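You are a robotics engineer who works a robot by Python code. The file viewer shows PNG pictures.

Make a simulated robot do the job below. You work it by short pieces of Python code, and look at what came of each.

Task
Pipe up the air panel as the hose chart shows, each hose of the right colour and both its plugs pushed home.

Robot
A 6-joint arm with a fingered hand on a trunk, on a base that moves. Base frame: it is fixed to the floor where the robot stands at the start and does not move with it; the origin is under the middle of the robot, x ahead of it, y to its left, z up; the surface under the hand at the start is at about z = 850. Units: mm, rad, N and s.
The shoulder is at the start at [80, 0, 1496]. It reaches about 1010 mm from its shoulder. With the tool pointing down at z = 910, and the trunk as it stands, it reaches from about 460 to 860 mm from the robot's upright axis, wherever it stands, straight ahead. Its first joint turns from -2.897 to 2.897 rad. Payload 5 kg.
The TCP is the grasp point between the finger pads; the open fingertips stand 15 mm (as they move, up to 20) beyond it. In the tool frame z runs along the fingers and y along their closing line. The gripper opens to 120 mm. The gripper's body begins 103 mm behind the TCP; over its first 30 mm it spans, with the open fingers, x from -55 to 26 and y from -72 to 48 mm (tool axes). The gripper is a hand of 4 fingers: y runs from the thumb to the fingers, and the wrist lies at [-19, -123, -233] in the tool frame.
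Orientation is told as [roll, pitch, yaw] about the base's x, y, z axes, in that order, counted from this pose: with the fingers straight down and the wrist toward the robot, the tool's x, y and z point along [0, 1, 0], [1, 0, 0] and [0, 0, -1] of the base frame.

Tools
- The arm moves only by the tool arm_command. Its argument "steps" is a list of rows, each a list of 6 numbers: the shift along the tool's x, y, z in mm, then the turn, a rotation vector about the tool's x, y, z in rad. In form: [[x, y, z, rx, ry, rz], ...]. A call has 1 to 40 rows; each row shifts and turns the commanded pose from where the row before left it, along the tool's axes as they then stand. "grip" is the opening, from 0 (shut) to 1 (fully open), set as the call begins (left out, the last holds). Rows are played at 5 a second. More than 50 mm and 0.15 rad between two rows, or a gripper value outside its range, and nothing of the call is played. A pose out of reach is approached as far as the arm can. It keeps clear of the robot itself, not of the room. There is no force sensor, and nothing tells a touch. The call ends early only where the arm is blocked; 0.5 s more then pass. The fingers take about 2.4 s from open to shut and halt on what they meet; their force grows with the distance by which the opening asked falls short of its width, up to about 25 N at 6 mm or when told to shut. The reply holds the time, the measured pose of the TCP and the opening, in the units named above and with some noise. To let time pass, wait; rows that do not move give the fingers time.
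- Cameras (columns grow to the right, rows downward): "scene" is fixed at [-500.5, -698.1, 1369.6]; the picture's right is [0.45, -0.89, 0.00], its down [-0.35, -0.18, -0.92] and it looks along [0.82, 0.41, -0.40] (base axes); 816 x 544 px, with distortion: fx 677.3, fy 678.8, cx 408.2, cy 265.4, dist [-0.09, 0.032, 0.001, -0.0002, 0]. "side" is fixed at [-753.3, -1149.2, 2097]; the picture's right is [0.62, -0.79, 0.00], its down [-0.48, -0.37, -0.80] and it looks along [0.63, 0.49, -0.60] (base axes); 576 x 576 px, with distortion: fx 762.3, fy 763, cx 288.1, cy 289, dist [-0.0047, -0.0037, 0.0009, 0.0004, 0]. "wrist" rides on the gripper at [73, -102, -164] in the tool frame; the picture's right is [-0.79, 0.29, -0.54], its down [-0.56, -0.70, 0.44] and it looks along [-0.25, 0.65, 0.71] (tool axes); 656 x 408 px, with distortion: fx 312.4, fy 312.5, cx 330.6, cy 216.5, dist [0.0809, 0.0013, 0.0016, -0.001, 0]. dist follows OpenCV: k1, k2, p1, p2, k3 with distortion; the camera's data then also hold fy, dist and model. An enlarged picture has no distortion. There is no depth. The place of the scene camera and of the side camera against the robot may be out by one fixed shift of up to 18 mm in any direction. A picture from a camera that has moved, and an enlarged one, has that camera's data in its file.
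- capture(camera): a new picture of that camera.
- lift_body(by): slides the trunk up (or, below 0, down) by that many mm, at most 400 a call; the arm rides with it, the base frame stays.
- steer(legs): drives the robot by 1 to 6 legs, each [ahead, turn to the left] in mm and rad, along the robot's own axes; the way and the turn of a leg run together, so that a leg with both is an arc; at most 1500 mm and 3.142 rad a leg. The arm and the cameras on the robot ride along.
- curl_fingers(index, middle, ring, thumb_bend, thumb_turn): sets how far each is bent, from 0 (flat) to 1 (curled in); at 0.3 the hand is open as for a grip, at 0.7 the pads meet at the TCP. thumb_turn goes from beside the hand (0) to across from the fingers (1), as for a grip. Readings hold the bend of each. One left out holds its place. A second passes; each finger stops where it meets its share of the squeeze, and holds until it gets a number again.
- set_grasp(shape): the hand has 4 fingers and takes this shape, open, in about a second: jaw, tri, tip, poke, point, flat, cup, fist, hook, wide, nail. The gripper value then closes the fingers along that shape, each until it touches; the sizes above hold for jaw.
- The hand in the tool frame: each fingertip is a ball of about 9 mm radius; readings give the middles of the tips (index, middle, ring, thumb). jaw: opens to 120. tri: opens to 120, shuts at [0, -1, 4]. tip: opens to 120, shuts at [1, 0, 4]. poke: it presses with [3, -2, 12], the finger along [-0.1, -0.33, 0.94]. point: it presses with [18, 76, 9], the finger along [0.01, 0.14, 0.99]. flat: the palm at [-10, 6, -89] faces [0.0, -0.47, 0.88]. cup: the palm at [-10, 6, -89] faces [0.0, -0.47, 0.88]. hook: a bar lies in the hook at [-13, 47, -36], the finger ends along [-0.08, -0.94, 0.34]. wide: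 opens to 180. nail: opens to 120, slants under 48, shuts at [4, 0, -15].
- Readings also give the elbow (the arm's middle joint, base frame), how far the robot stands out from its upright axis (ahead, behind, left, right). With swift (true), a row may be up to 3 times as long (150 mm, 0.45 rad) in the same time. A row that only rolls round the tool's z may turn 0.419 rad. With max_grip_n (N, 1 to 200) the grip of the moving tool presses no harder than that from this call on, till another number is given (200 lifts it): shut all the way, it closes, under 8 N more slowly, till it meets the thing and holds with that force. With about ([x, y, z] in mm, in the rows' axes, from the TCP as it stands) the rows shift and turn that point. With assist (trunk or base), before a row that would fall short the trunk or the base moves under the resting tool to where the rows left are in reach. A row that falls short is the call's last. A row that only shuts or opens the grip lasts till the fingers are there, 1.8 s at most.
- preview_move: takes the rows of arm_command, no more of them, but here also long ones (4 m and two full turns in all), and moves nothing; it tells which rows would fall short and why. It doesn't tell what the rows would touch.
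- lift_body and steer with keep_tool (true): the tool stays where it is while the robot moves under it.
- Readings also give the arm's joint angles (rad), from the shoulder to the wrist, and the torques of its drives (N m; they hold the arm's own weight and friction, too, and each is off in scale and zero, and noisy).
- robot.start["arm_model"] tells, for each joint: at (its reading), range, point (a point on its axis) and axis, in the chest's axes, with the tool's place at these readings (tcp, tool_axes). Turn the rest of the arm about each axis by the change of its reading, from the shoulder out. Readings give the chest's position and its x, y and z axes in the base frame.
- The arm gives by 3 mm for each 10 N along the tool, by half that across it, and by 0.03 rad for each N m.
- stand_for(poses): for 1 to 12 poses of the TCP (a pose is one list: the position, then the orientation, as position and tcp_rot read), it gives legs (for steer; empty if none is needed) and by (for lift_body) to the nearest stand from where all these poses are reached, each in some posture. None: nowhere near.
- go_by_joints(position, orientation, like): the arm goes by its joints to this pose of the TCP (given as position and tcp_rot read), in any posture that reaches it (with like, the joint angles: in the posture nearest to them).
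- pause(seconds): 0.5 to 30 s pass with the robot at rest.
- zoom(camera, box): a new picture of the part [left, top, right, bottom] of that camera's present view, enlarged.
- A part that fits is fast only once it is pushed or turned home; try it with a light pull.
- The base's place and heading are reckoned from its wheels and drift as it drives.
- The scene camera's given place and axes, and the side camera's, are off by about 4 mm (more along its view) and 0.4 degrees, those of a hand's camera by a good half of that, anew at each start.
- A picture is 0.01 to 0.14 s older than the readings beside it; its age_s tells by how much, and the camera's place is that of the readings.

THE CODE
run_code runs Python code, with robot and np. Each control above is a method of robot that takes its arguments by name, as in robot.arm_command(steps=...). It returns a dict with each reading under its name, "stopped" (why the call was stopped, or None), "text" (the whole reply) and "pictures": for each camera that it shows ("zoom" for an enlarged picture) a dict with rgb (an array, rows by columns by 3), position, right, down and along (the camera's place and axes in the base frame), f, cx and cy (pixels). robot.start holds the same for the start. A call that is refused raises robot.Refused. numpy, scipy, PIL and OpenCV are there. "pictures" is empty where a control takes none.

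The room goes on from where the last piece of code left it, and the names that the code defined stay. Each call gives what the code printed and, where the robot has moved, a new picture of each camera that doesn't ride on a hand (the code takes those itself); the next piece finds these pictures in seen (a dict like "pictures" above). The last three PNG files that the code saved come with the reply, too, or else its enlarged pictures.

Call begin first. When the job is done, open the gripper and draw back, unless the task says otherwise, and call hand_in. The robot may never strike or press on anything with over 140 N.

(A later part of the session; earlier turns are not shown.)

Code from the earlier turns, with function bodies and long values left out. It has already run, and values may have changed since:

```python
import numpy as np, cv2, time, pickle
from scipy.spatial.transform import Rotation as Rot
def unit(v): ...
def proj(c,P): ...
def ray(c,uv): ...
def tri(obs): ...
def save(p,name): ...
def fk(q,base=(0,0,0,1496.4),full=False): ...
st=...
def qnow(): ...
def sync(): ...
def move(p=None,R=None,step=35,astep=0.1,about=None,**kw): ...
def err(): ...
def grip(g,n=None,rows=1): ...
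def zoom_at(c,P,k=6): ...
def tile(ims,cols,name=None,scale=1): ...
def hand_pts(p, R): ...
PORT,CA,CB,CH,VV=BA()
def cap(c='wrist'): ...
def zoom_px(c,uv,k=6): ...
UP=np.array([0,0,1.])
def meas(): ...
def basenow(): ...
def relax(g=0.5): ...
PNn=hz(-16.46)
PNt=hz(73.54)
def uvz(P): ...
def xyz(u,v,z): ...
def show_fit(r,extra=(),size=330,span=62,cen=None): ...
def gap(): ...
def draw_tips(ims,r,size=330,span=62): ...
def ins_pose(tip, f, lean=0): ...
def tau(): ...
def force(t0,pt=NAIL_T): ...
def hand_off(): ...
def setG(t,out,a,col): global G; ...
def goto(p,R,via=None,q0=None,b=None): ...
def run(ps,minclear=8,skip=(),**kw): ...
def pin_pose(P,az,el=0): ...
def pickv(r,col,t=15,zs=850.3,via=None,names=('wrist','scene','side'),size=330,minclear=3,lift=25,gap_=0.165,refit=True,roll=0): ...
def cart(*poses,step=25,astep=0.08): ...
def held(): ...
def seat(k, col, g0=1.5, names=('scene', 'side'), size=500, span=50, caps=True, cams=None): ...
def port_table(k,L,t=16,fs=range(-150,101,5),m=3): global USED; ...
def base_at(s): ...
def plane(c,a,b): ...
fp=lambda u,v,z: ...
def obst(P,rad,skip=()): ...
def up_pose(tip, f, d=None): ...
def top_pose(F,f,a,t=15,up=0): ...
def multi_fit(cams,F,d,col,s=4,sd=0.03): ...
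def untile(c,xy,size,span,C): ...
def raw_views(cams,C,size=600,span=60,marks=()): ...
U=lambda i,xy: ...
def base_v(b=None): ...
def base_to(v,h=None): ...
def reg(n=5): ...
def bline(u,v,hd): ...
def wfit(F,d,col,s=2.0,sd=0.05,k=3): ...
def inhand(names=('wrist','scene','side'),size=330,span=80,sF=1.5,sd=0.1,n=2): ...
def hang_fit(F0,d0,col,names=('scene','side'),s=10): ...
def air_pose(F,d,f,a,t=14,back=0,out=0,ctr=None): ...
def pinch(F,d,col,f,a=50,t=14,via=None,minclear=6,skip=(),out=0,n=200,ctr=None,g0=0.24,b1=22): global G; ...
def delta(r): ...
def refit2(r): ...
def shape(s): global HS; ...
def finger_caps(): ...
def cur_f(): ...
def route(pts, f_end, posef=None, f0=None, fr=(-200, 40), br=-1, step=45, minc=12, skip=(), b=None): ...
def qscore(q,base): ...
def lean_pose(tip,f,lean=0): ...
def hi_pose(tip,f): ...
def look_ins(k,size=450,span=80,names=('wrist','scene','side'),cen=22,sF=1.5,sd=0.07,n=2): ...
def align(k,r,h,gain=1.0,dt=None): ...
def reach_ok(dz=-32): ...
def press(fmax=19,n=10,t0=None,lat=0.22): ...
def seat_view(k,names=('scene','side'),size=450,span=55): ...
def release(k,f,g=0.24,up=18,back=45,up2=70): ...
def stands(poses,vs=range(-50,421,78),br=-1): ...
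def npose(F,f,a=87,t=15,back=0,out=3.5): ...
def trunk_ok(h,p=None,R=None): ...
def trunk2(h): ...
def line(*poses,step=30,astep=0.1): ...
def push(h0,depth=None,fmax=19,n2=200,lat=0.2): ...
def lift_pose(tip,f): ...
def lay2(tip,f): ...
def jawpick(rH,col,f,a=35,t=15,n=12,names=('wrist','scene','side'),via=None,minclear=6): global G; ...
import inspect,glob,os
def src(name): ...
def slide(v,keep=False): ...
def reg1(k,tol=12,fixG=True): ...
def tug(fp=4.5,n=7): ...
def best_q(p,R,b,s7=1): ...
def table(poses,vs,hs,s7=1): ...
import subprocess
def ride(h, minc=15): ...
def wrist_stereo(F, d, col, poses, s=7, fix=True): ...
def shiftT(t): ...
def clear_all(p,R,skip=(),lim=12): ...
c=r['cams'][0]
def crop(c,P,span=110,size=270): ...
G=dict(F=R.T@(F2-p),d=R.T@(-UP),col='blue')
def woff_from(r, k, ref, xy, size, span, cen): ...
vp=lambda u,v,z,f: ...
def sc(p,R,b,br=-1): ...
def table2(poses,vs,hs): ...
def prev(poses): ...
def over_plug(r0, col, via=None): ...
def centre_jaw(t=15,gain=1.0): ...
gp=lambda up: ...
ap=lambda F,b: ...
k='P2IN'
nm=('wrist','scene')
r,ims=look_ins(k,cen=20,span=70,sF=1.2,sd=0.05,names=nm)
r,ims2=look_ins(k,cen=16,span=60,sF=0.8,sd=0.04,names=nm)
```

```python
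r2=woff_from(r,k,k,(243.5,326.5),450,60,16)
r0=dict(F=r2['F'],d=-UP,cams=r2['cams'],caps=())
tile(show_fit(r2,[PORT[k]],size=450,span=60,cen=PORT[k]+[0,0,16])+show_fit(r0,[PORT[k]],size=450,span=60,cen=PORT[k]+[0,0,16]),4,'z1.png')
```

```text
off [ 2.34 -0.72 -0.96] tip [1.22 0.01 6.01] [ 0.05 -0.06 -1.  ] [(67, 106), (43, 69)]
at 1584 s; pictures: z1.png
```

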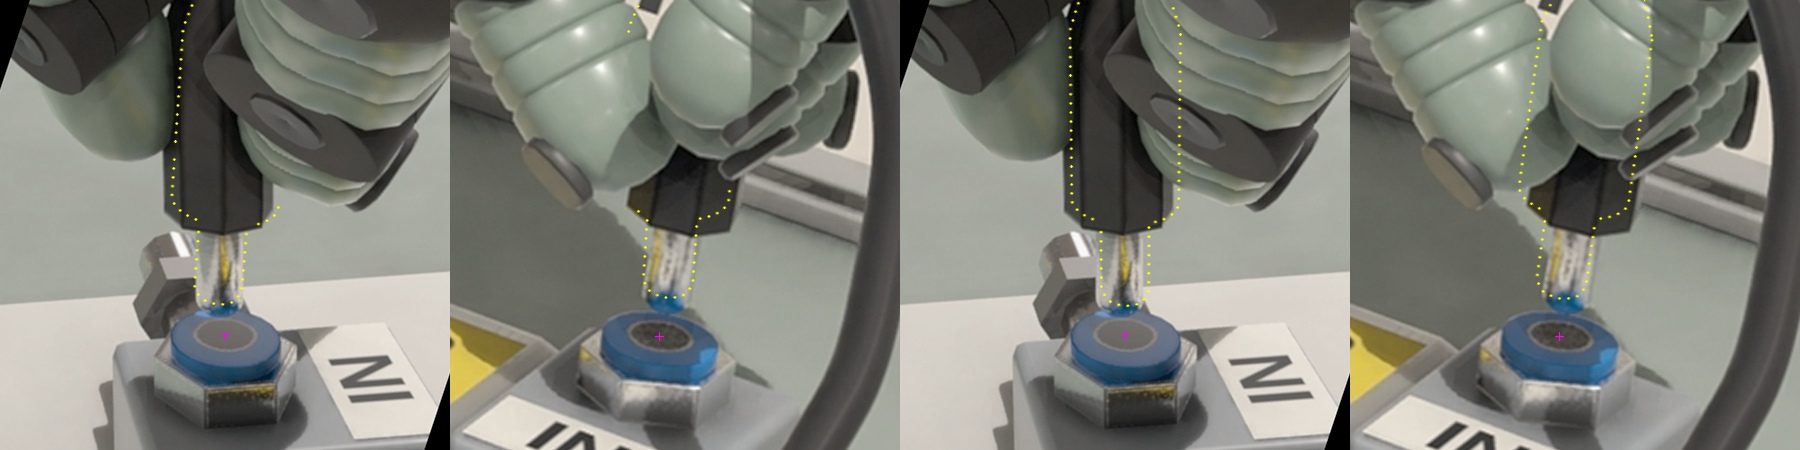

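```python
r2['tip']=PORT[k]+[0.5,-0.45,4.3]; r2['d']=unit(np.array([0.042,0.0,-1]))
align(k,r2,3.2,gain=1.0); relax(0.5)
p,R=meas(); G['d']=R.T@(-UP); G['F']=R.T@(PORT[k]+[0,0,3.2+14.1]-p)
ok=push(3.2,n2=15,lat=0.15); print(ok,st.r['fingertips'])
tile(seat_view(k,names=('wrist','scene','side')),3,'z1.png')
```

```text
0.8:-0(-0,0) 2.9:-1(-0,-0) 4.1:1(-0,-0) 4.6:2(-0,-1) 5.9:4(0,1) 6.6:6(0,2) 9.8:4(-0,1) 10.0:7(-0,2) 9.4:10(-1,2) 9.8:12(-1,2) w 0.0
False [[8.5, 9.2, 6.6], [-14.6, 2.0, 4.8], [-36.1, 2.4, 0.4], [-7.0, -11.2, 4.3]]
at 1592 s; pictures: scene, side, z1.png
```

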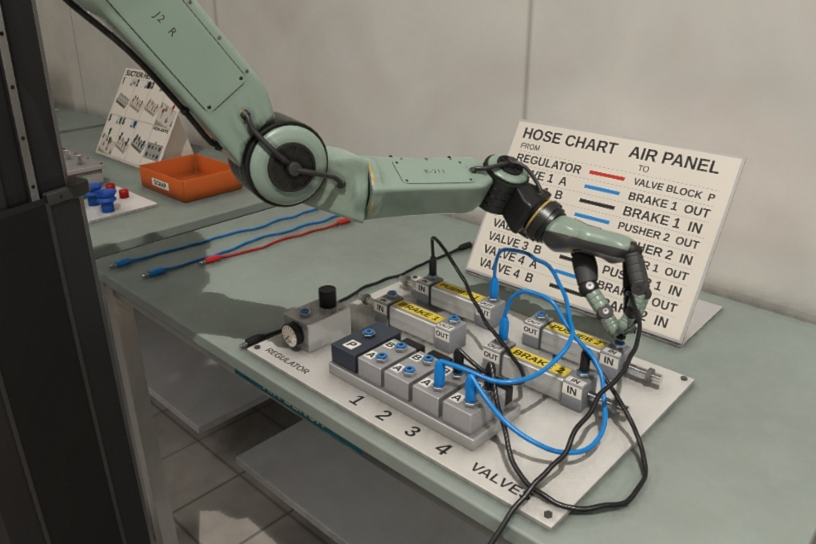

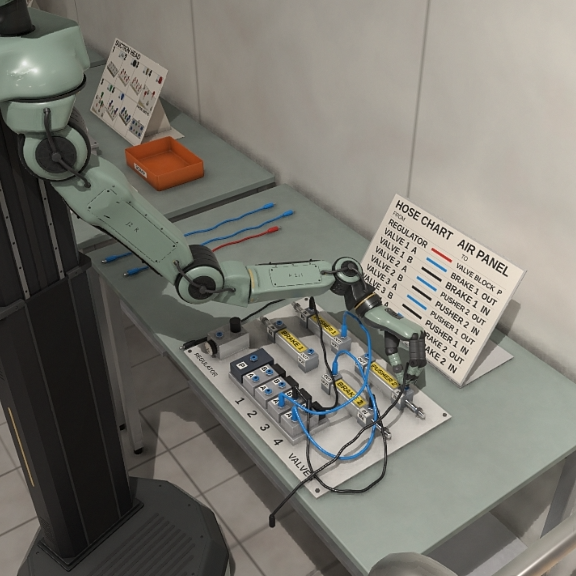

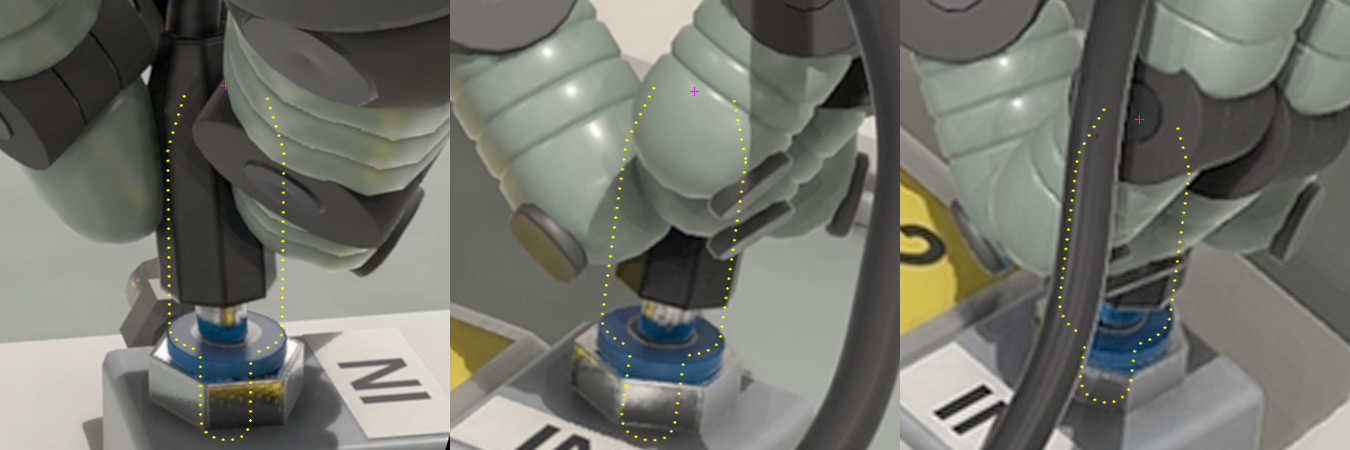

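```python
move(st.p+[0,0,4],tol=14); move(st.p+[-2.6,2.0,0],tol=14); print(err(),force(st.t0,G['F']-14*unit(G['d'])))
press(lat=0,n=6); print(err(),st.r['fingertips'])
tile(seat_view(k,names=('wrist','scene','side')),3,'z1.png')
```

```text
[ 1.88 -0.98  3.14 -1.25 -3.72  0.77] [1.73 0.77 6.25]
[(0.4, 6.7, 2.0, 0.8), (0.0, 7.2, 1.3, -0.5), (0.3, 9.7, 1.2, 0.9), (2.0, 11.1, 1.0, 0.8), (2.4, 11.1, 1.5, -0.6), (1.7, 12.9, 0.9, 0.7)]
[ 1.62 -1.89  9.24 -6.46 -7.26  1.4 ] [[7.8, 9.9, 7.8], [-14.6, 2.0, 4.8], [-36.1, 2.4, 0.4], [-5.9, -11.3, 4.0]]
at 1596 s; pictures: scene, side, z1.png
```

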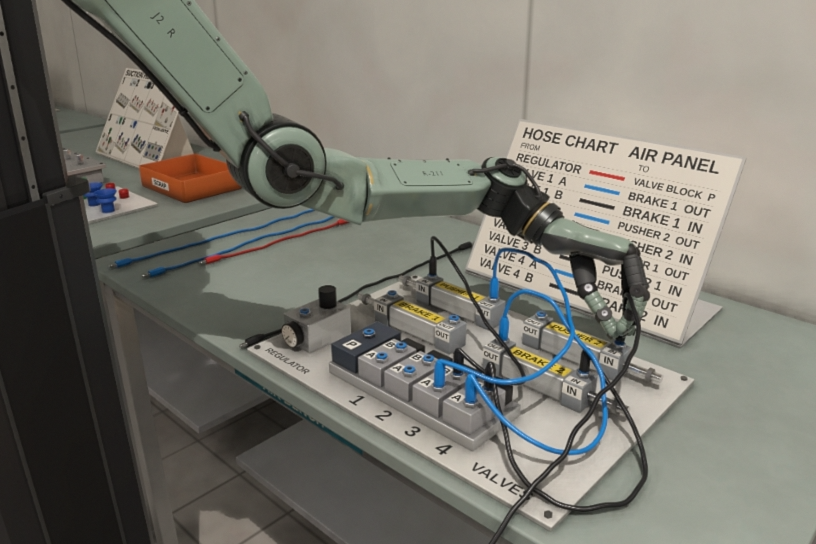

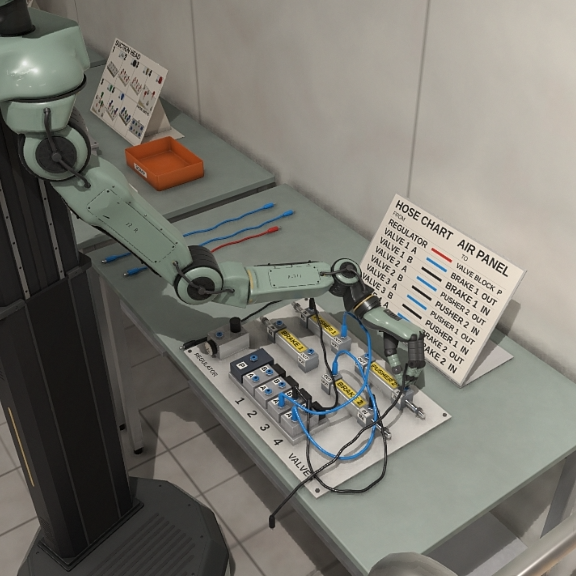

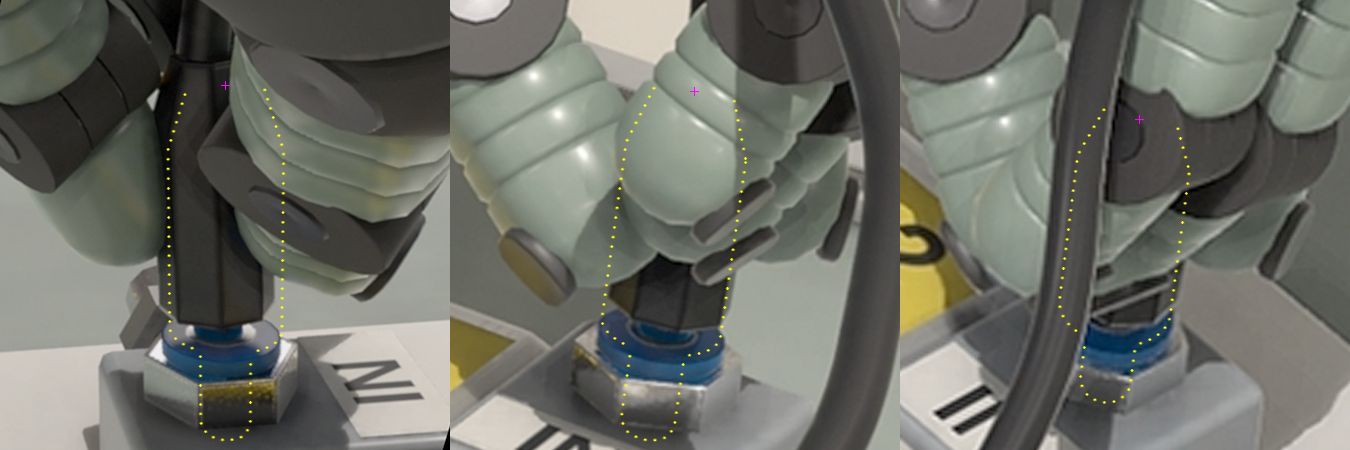

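```python
code='''
def jaw_pose(k,gap,f,a=20,t=16): return air_pose(PORT[k]+[0,0,gap],-UP,f,a,t,0,0,np.array([-1.8,0,4.5]))
def rejaw(k,gap,f,names=('wrist','scene','side'),a=20):
    global G
    e=err()[:3]; move(st.p+e*0.9,tol=14); grip(0.22,n=200,rows=6); relax(0.7)
    move(*jaw_pose(k,gap,f,a),step=4,astep=0.06,about=np.array([0,0,4.5])); relax(0.6)
    p,R=meas(); G['F']=R.T@(PORT[k]+[0,0,gap]-p); G['d']=R.T@(-UP)
    ims=inhand(names,sd=0.04,sF=1.5,size=450); print('centre',G['F']-16*unit(G['d'])); return ims
'''
open('libZZ2.py','w').write(code); exec(code)
shiftT(st.woff); st.woff=np.zeros(3)
print(sc(*jaw_pose(k,-8,-158),basenow()),clear_all(*jaw_pose(k,-4,-158),(k,),30))
ims=rejaw(k,3.3,-158); tile(ims,3,'z1.png')
```

```text
0.6 [('box12', 0, 6.3), ('box13', 0, 21.4)]
G [ 7.83  0.25 20.62] a 22.2 yaw -1.1 [(73, 138), (110, 155), (107, 127)] w 27.2
centre [1.8  0.56 5.81]
at 1600 s; pictures: scene, side, z1.png
```

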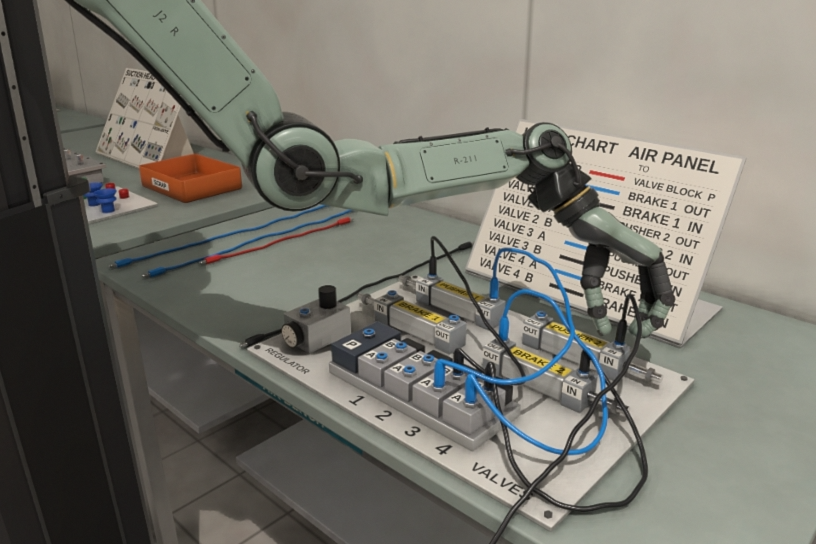

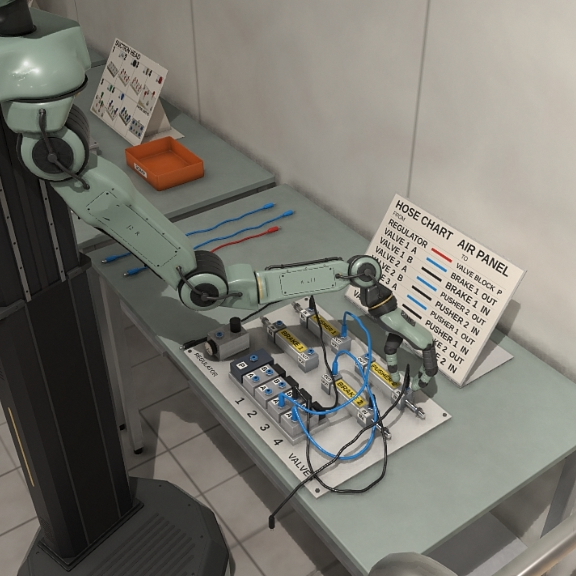

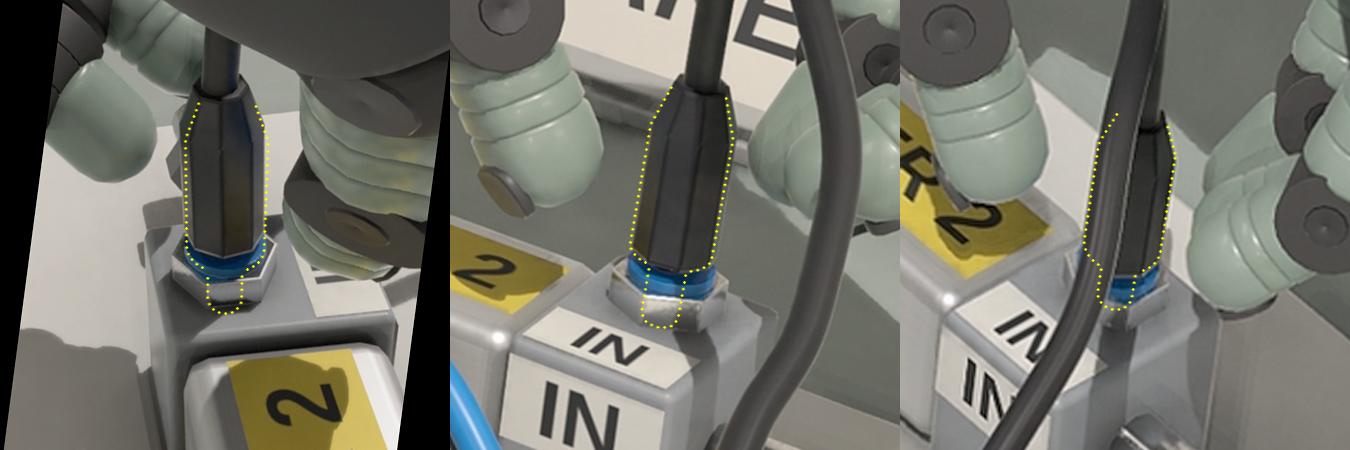

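```python
code='''
def close_press(k,gap,n=15,lat=0.15):
    move(st.p+[0,0,-0.8]); st.t0=tau(); p,R=meas(); G['F']=R.T@(PORT[k]+[0,0,gap]-p); G['d']=R.T@(-UP); pt=G['F']-14*G['d']
    grip(0,n=5,rows=10); grip(0,n=n,rows=4); f=force(st.t0,pt); print(f,st.r['fingertips'])
    for i in range(3):
        if np.linalg.norm(f[:2])<1.2: break
        move(st.p+np.r_[np.clip(f[:2]*0.7,-2,2),0]); f=force(st.t0,pt); print(f)
    press(lat=lat,n=14); print(err(),st.r['fingertips'])
'''
open('libZZ3.py','w').write(code); exec(code)
move(st.p+st.R@np.array([3.6,1.5,1.0]),step=3)
close_press(k,3.0)
tile(seat_view(k,names=('wrist','scene','side')),3,'z1.png')
```

```text
[ 1.22  1.41 -0.09] [[8.2, 7.1, 4.8], [-14.1, 9.5, 5.4], [-36.2, 3.3, 0.7], [-0.2, -13.9, 3.2]]
[ 0.27  0.55 -0.06]
[(0.2, 2.4, 0.3, 0.1), (0.5, 3.1, 0.4, 0.6), (0.8, 5.4, -0.6, 0.9), (1.0, 7.9, -0.3, 2.5), (1.8, 8.8, -0.1, 1.5), (2.3, 9.9, -0.2, 2.5), (4.4, 10.4, -0.4, 2.3), (3.7, 10.8, -0.3, 1.2), (4.0, 11.9, -0.7, 2.9), (4.6, 12.9, -0.4, 2.1)]
[ 1.52  0.17  8.83 -7.31 -2.31 -0.05] [[7.9, 4.7, 3.8], [-13.5, 10.9, 5.2], [-36.2, 3.3, 0.7], [-0.2, -12.2, 3.3]]
at 1611 s; pictures: scene, side, z1.png
```

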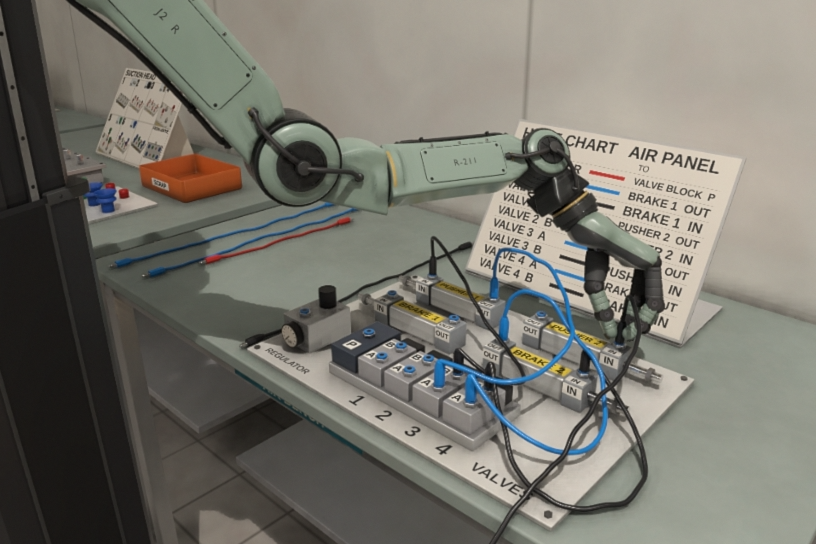

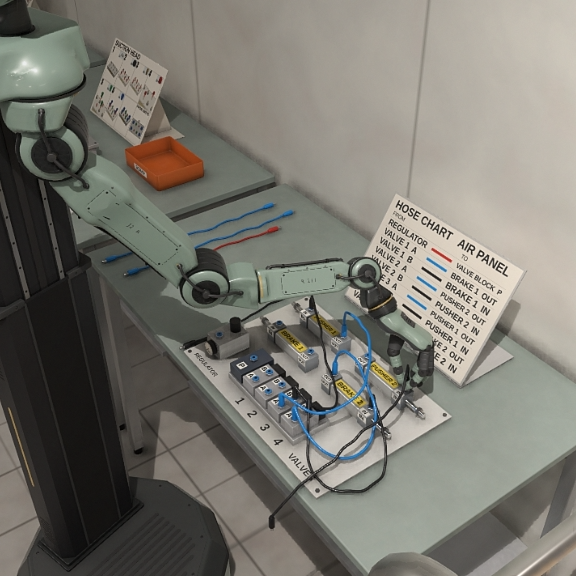

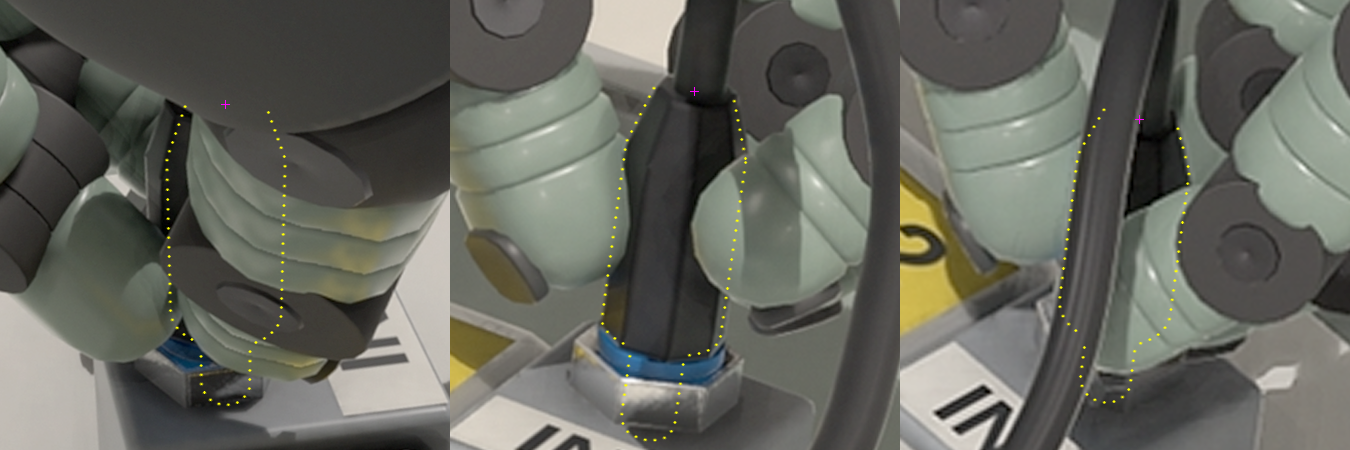

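```python
tug(); release(k,-158,back=20,up2=90); ims=seat_view(k)
R0=air_pose([0,0,0],-UP,-140,18,15,0,0)[1]
run(line((xyz(130,-60,1130),st.R),(xyz(90,80,1100),R0)))
reg(6); reg(6)
c=zoom_px('side',np.array([272.,515.]),5)
tile(ims+[cv2.resize(c['rgb'],(450,450))],3,'z1.png')
```

```text
tug 0.5:1.8 1.4:0.6 1.5:-1.1 1.7:-2.5 1.9:-4.2 1.0:-4.8
{'ok': True, 'n': 13, 'q': array([-1.38,  0.  ,  0.  ,  2.37, -0.63, -1.89,  0.19]), 'jump': 0.11, 'clear': (109.4, 'P2IN', 0, 0), 'score': 0.06}
time: 1622.3
position: [251.7, -295.4, 1100.4]
tcp_rot: [-0.315, 0.0, -0.921]
gripper_width: 28.6
shape: jaw
bend: [0.6, 0.6, 0.61, 0.6, 1.0]
fingertips: [[8.5, 23.5, 5.6], [-14.4, 23.1, 4.9], [-36.0, 24.2, 0.3], [-0.3, -23.9, 3.2]]
joint angles: [-1.384, -0.002, 0.0, 2.372, -0.642, -1.897, 0.195]
joint torques: [0.48, 7.11, -0.48, 9.84, -0.69, 0.88, 0.1]
elbow: [-33.8, -96.3, 1111.3]
joints allow a turn about the tool's z of: [0.349, -0.698]
trunk travel left (down, up): [-795.0, 45.0]
robot x, y, heading: [-69.0, -9.9, -1.64]
stands out: [336.0, 296.0, 412.0, 338.0]
chest position: [-66.2, -6.0, 1517.4]
chest axes: [[-0.0699, -0.9976, -0.0004], [0.9976, -0.0699, -0.0005], [0.0004, -0.0004, 1.0]] [  -1.3    -1.36    0.4  -294.51  137.99 -868.89]
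Traceback (most recent call last):
  File "code280", line 3, in <module>
    run(line((xyz(130,-60,1130),st.R),(xyz(90,80,1100),R0)))
    ~~~^^^^^^^^^^^^^^^^^^^^^^^^^^^^^^^^^^^^^^^^^^^^^^^^^^^^^
MoveErr: None
at 1622 s; pictures: scene, side, 3056_zoom.png, 3057_zoom.png
```

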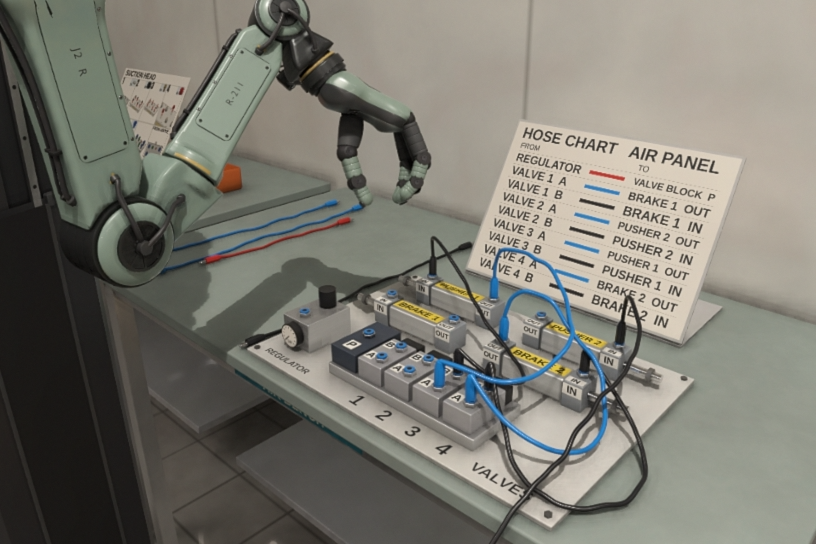

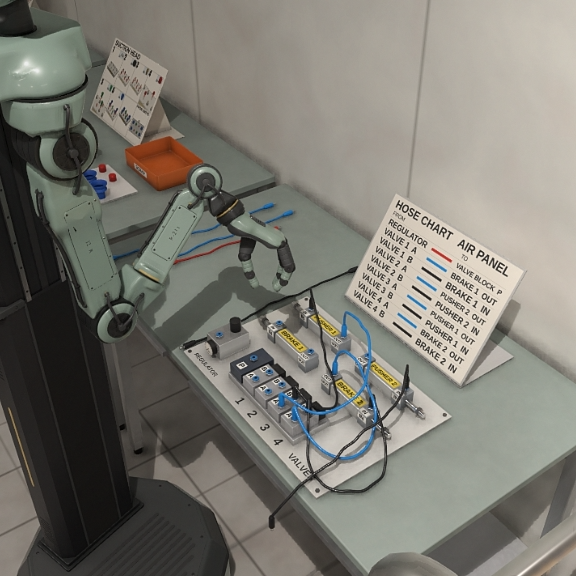

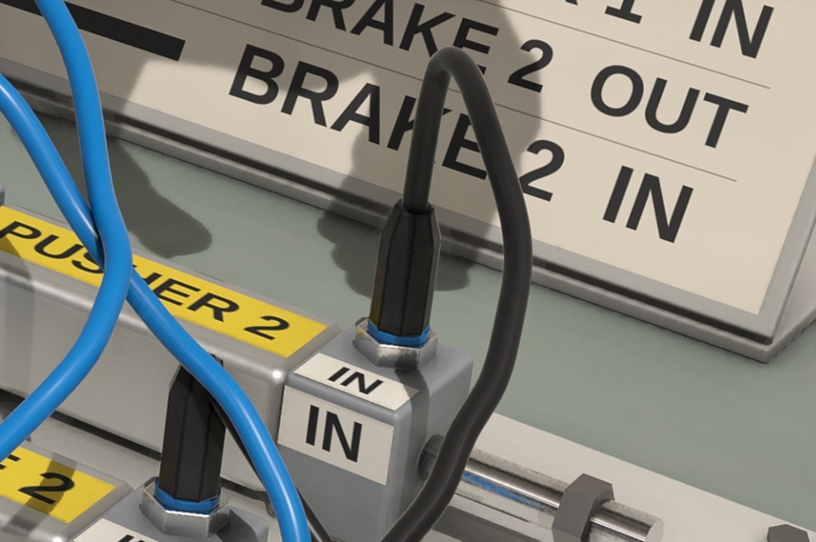

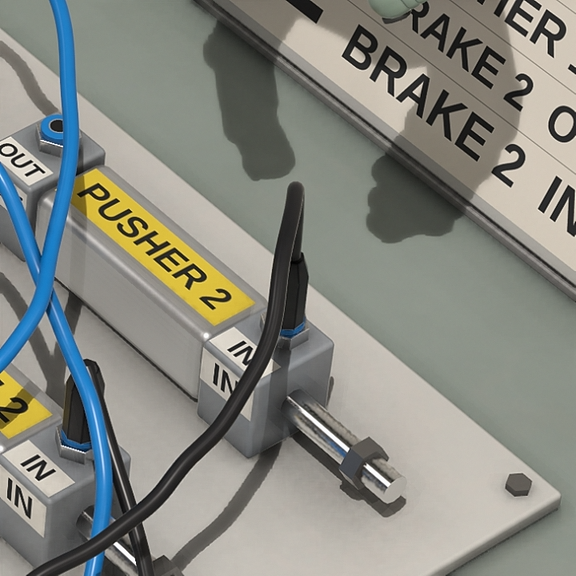

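```python
print(subprocess.run("grep -n 'R0' lib*.py | cut -c1-200",shell=True,capture_output=True,text=True).stdout)
Rreg=R0.copy()
R0=np.array([[0,1,0],[1,0,0],[0,0,-1.]]).T
sync(); print(np.round(Rot.from_matrix(st.R@Rreg.T).as_rotvec(),3),uvz(st.p))
pf,Rf=fk(qnow(),basenow())[:2]; print(pf-st.p,Rot.from_matrix(Rf@st.R.T).as_rotvec())
# which short global names do my libraries rely on?
import ast
used=set(); 
for fn in glob.glob('lib*.py'):
    for node in ast.parse(open(fn).read()).body:
        if isinstance(node,ast.Assign):
            for t_ in node.targets:
                for n_ in ast.walk(t_):
                    if isinstance(n_,ast.Name): used.add(n_.id)
print(sorted(used))
```

```text
lib0.py:7:R0=np.array([[0,1,0],[1,0,0],[0,0,-1.]]).T
lib0.py:8:def rpy2R(r): return Rot.from_euler('xyz',r).as_matrix()@R0
lib0.py:9:def R2rpy(R): return Rot.from_matrix(R@R0.T).as_euler('xyz')
lib2.py:4:    st=S(); st.r=robot.start; st.p=np.array([567.1,179.4,1104.2]); st.R=R0.copy(); st.log=[]

[-0.  0. -0.] [  89.14   78.33 1100.4 ]
[ 0.18  2.14 -0.87] [-0.  0.  0.]
['A1', 'A2', 'ACT', 'AM', 'AX', 'BALL', 'BODY', 'BOX', 'CA', 'CAMT', 'CB', 'CH', 'HS', 'HS_JAW', 'HS_NAIL', 'HS_TIP', 'JAW_T', 'L1', 'L2', 'NAIL_T', 'PIN', 'PIN_T', 'PN', 'PNn', 'PNt', 'PO', 'PORT', 'PT', 'Q0', 'QR', 'R0', 'RT0', 'SC', 'SD', 'SIZE', 'TA0', 'TCP0', 'TW', 'UP', 'USED', 'W0', 'WRT', 'WT', 'ZP', '_', '_an', '_fc0', '_obst0', '_p', '_pts', 'vp']
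at 1622 s; pictures: none, as the robot has not moved
```

```python
reg(6); reg(6)
c=zoom_px('side',np.array([272.,515.]),5); print(base_v(),basenow())
b=cap('side')
for u in (-110,-125,-140,-155):
    rr=ray(b,np.array([271.5,525.])); s=(u-uvz(b['position'])[0])/(rr@PNn); print(uvz(b['position']+rr*s))
save(c['rgb'],'z1.png')
```

```text
reg [ 296.16 -271.91 1100.4 ] [ 0.15  3.47 18.4  -6.33  0.06  0.7 ] 0.37
T [20.01  7.11  0.  ] 63.1
reg [ 289.83 -271.84 1100.4 ] [ 0.34  3.28  0.1  -0.04 -0.04  0.71] 0.34
T [19.94  7.04  0.  ] 63.2
239.21782076773172 (np.float64(-45.74678492979603), np.float64(-3.12625398639344), np.float64(-1.5775778808630259), np.float64(1517.4))
[-110.   -217.38  708.81]
[-125.   -240.02  746.57]
[-140.   -262.66  784.33]
[-155.   -285.3   822.09]
at 1622 s; pictures: z1.png
```

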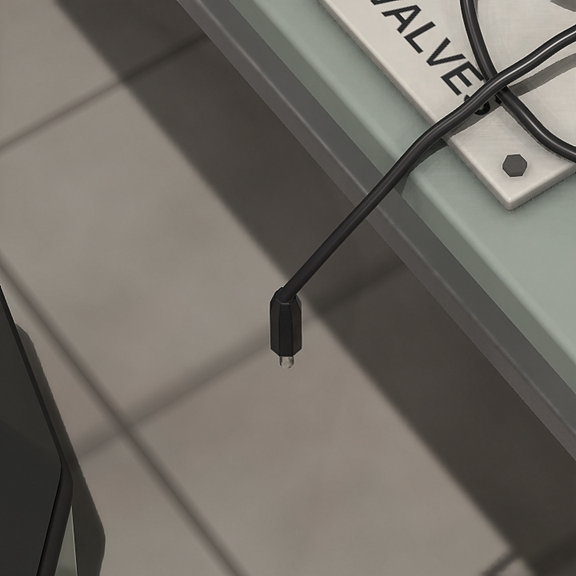

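```python
shape('nail'); grip(0.22,rows=1); k='2B'; F=xyz(-135,-255,772)
for aN in (89,84,79):
    setG(15,2.8,aN,'black')
    for f in (-60,-70,-80,-90): print(aN,f,clear_all(*ins_pose(PORT[k]+[0,0,-14],f),skip=(k,),lim=10))
hs=range(1046,1300,35); aN=80; setG(15,2.8,aN,'black')
table([npose(F,-62,aN,15,bk) for bk in (0,100)],range(280,481,40),hs,-1)
table([ins_pose(PORT[k]+[0,0,h],-72) for h in (-20,40)],range(440,701,40),hs,-1)
```

```text
89 -60 [('box1', 7, 5.3), ('1B', 4, 6.7), ('2A', 22, 9.0), ('3A', 3, 9.9)]
89 -70 [('box1', 13, 5.1), ('P', 7, 7.3), ('2A', 3, 6.0)]
89 -80 [('box1', 13, 4.8), ('P', 7, 6.0), ('1A', 6, 9.6), ('2A', 3, 4.9)]
89 -90 [('table', 17, 8.4), ('box1', 14, 2.9), ('P', 13, 7.4), ('1A', 6, 5.4), ('2A', 3, 4.9)]
84 -60 [('1B', 4, 8.8), ('2A', 3, 9.7), ('3A', 3, 9.8)]
84 -70 [('2A', 3, 6.6)]
84 -80 [('2A', 3, 5.5)]
84 -90 [('2A', 3, 5.5)]
79 -60 [('3A', 3, 9.7)]
79 -70 [('2A', 3, 7.3)]
79 -80 [('2A', 3, 6.1)]
79 -90 [('2A', 3, 6.1)]
        1046   1081   1116   1151   1186   1221   1256   1291
280     0.13   0.12   0.12   0.12   0.12   0.12   0.04  -0.07
320     0.18   0.17   0.17   0.18   0.18   0.12   0.02  -0.08
360     0.22   0.22   0.22   0.23   0.19   0.10  -0.01  -0.11
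400     0.25   0.26   0.27   0.25   0.15   0.06  -0.05  -0.16
440     0.29   0.30   0.29   0.20   0.10  -0.00  -0.11  -9.00
480     0.32   0.31   0.22   0.13   0.03  -0.09  -9.00  -9.00
        1046   1081   1116   1151   1186   1221   1256   1291
440     0.14   0.14   0.16   0.19   0.22   0.27   0.32   0.38
480     0.26   0.27   0.29   0.31   0.34   0.39   0.44   0.50
520     0.31   0.37   0.42   0.44   0.47   0.51   0.56   0.54
560     0.36   0.40   0.45   0.50   0.54   0.58   0.60   0.49
600     0.40   0.44   0.48   0.51   0.55   0.58   0.54   0.43
640     0.44   0.47   0.50   0.53   0.56   0.56   0.46   0.36
680     0.47   0.50   0.53   0.55   0.57   0.47   0.37   0.26
at 1626 s; pictures: scene, side
```

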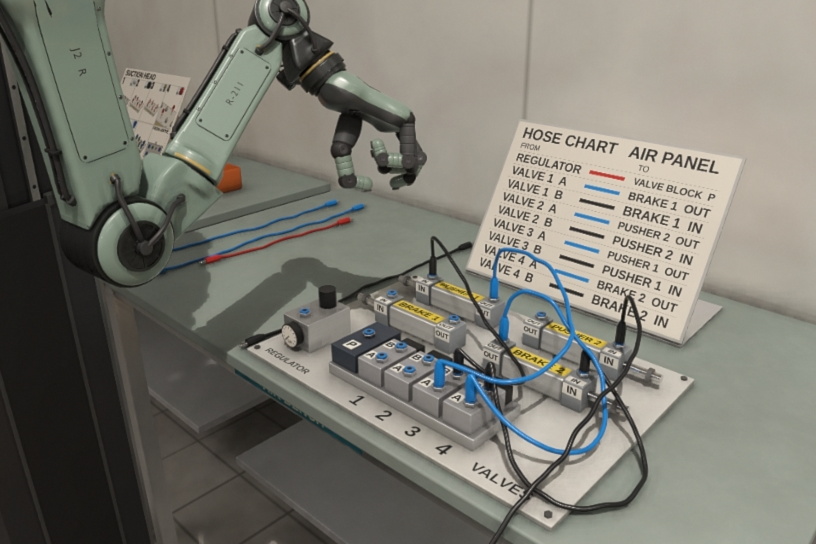

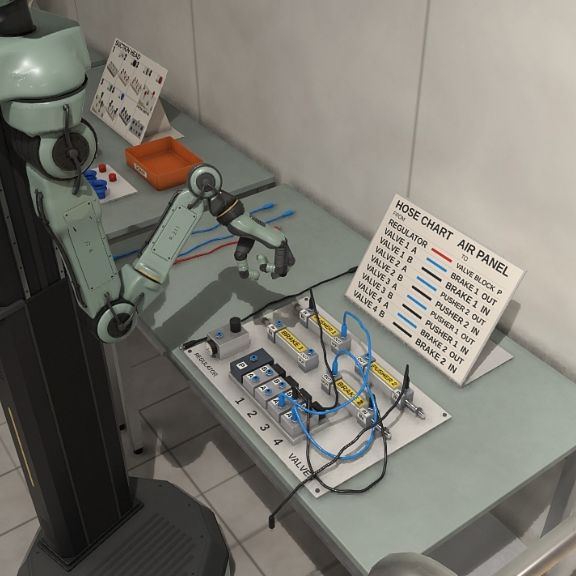

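```python
fN=-64; aN=83
slide(440); sync()
H=1085; dz=basenow()[3]-H
run(goto(*npose(F+[0,0,dz]-20*PNn,fN,aN,15,110))); ride(H)
robot.pause(seconds=0.5); w=cap(); b=cap('side')
im=np.asarray(w['rgb']).copy()
for u in (-110,-125,-140,-155):
    rr=ray(b,np.array([271.5,525.])); s=(u-uvz(b['position'])[0])/(rr@PNn); q=proj(w,b['position']+rr*s); cv2.circle(im,(int(q[0]),int(q[1])),3,(255,0,255),1); print(u,q)
save(cv2.resize(im,None,fx=1.5,fy=1.5),'z1.png')
```

```text
[-52.8, 198.8, -1.645] None 
{'ok': True, 'n': 29, 'q': array([ 0.52,  0.32,  0.  ,  1.79,  1.52, -1.67, -2.54]), 'jump': 0.12, 'clear': (117.9, 'box4', 2, 8), 'score': 0.09}
ride clear (109.3, 'table', 2)
-110 [211.79 222.4 ]
-125 [233.19 267.34]
-140 [255.14 314.6 ]
-155 [277.96 365.01]
at 1641 s; pictures: scene, side, z1.png
```

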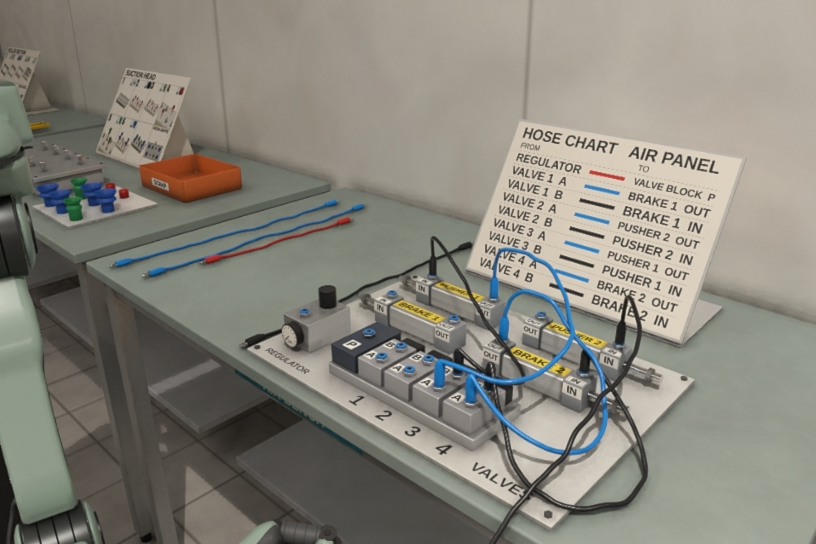

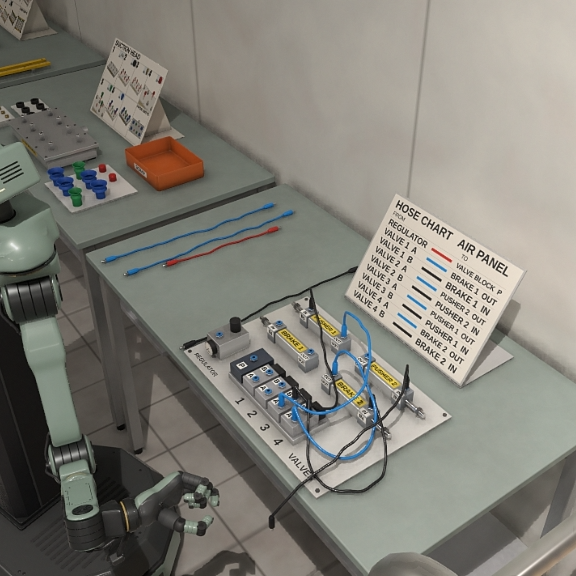

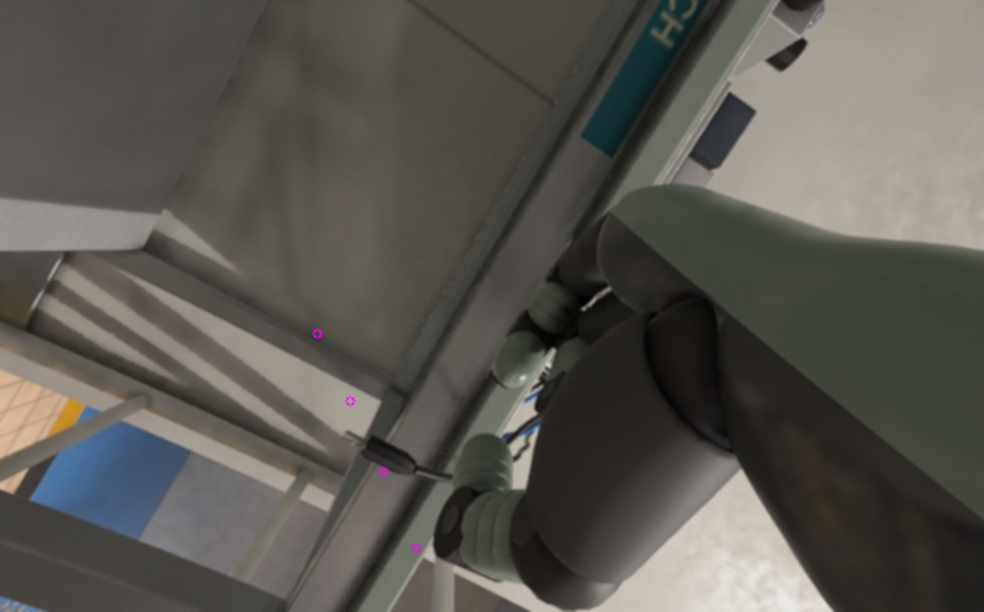

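```python
P,res=tri([(w,np.array([243.3,297.3])),(b,np.array([271.7,528.]))]); print(uvz(P),res)
F,rr_=multi_fit([zoom_at('wrist',P+[0,0,10],4),zoom_at('side',P+[0,0,10],6)],P,-UP,'black'); print(uvz(F))
t,ims=wrist_stereo(F,-UP,'black',[None,npose(F-60*PNn-40*PNt,fN-12,aN,15,45),npose(F,fN,aN,15,50)],s=5)
tile(ims,3,'z1.png')
```

```text
[-136.03 -256.77  767.07] [1.5 1.5]
mid [ -12.93 -528.11  780.34] res [0.31 0.31] [(160, 177), (114, 122)]
[-134.69 -254.95  768.34]
{'ok': True, 'n': 3, 'q': array([ 0.44,  0.36,  0.  ,  1.68,  1.38, -1.41, -2.57]), 'jump': 0.09, 'clear': (88.8, 'table', 4, 2), 'score': 0.39}
{'ok': True, 'n': 3, 'q': array([ 0.38,  0.37,  0.  ,  1.66,  1.45, -1.55, -2.6 ]), 'jump': 0.04, 'clear': (50.2, 'table', 2, 2), 'score': 0.37}
drift [-1.67  1.93 -0.13] res [0.13 0.55 0.45] [(150, 176), (119, 123), (141, 151)]
at 1645 s; pictures: scene, side, z1.png
```

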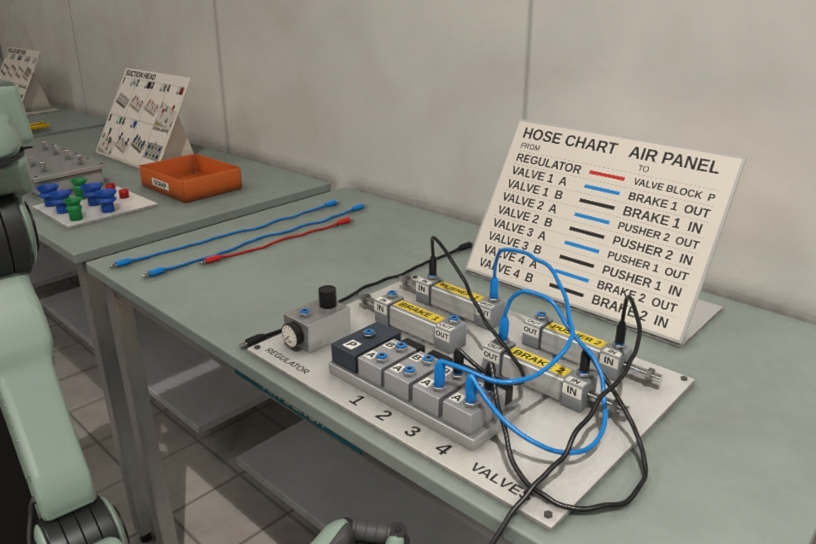

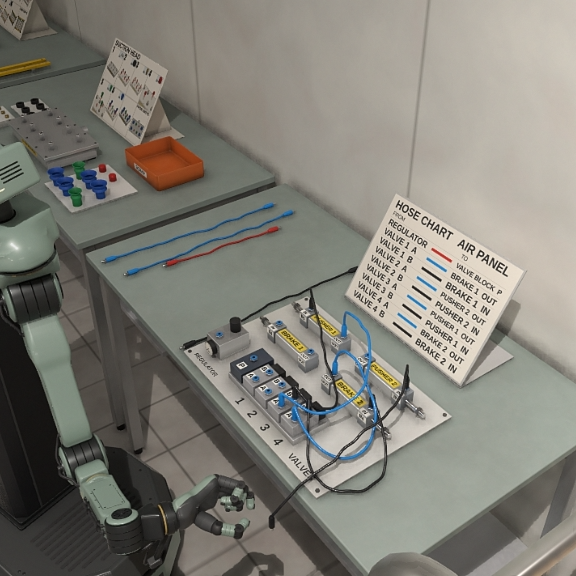

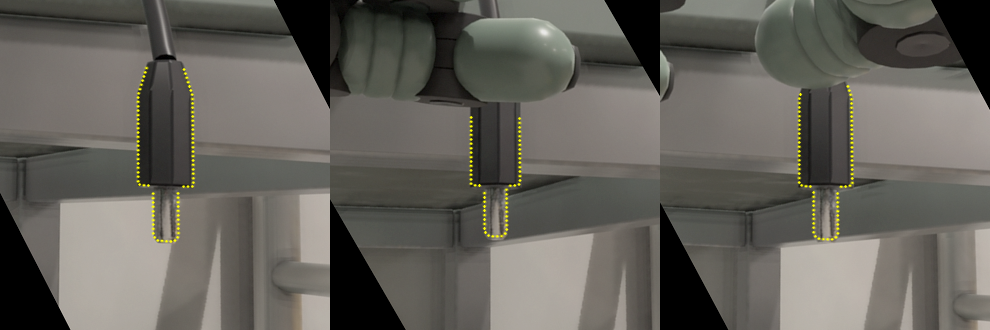

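```python
code='''
def nail_in(F,col,f,a,out=3.0,names=('wrist','scene','side')):
    global G
    relax(0.6); move(*npose(F,f,a,15,15,out),step=12); move(*npose(F,f,a,15,0,out),step=6)
    p,R=meas(); G=dict(F=R.T@(F-p),d=R.T@(-UP),col=col); print('expect',G['F'])
    inhand(names,sd=0.04); print('centre',G['F']-15*unit(G['d']),hand_off())
    return draw_tips(show_fit(G['r'],size=450,span=80),G['r'],450,80)
def nail_close(sh,n=15):
    sh=np.array(sh,float); move(st.p+st.R@sh); G['F']=G['F']-sh
    grip(0,n=5,rows=10); print(st.r['gripper_width']); grip(0,n=n,rows=4); print(st.r['gripper_width'],st.r['fingertips'])
    ims=inhand(names=('wrist',),sF=1.0); print(hand_off()); return ims
'''
open('libZZ4.py','w').write(code); exec(code)
shiftT(t); F2=F-[0,0,t[2]]
ims=nail_in(F2,'black',fN,aN,names=('wrist','side')); tile(ims,2,'z1.png')
```

```text
expect [ 17.78  -1.75 -11.06]
G [ 17.97  -1.72 -11.14] a 82.6 yaw -1.2 [(116, 155), (79, 90)] w 26.1
centre [  3.1   -1.4  -13.08] {'t': 14.7, 'out': 2.7, 'a': 82.6, 'yaw': -1.2}
at 1647 s; pictures: scene, side, z1.png
```

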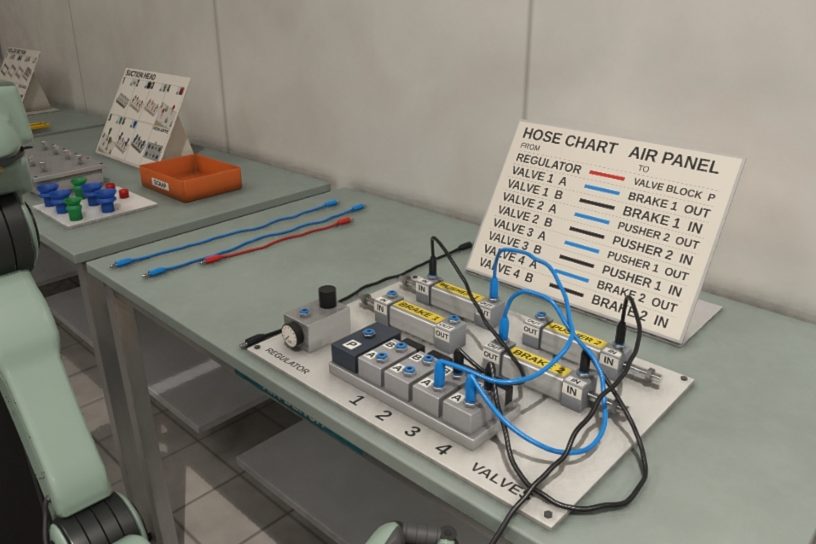

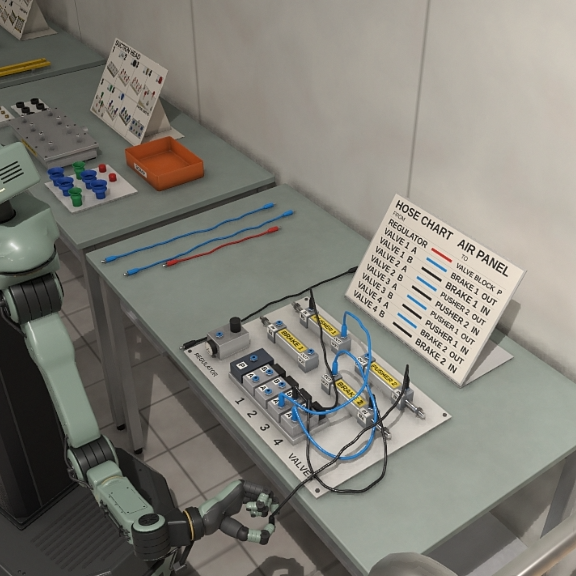

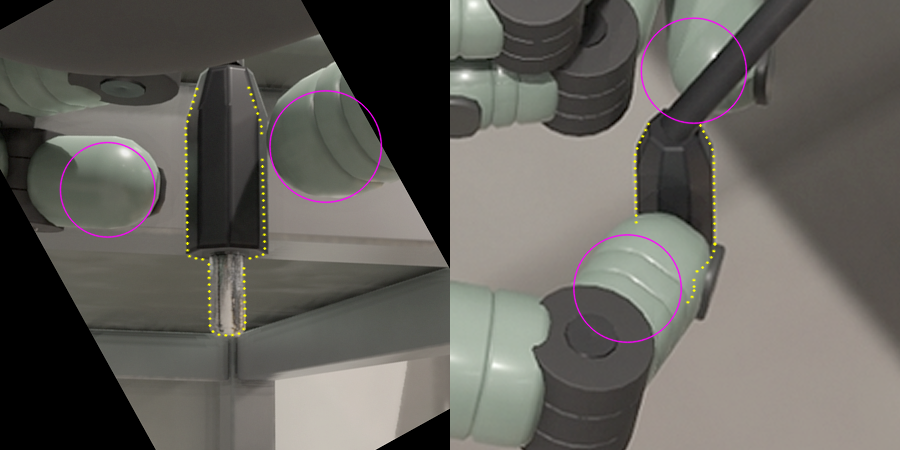

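```python
shiftT(np.array([7.0,-0.9,0])); p,R=meas(); G['F']=G['F']-R.T@np.array([7.0,-0.9,0])
inhand(('wrist','side'),sd=0.04,sF=2.5,n=3); print('centre',G['F']-15*unit(G['d']),hand_off())
tile(draw_tips(show_fit(G['r'],size=450,span=80),G['r'],450,80),2,'z1.png')
```

```text
G [ 19.42  -4.81 -15.64] a 83.0 yaw -0.8 [(141, 148), (48, 66)] w 26.1
centre [  4.54  -4.6  -17.47] {'t': 15.6, 'out': -1.9, 'a': 83.0, 'yaw': -0.8}
at 1647 s; pictures: z1.png
```

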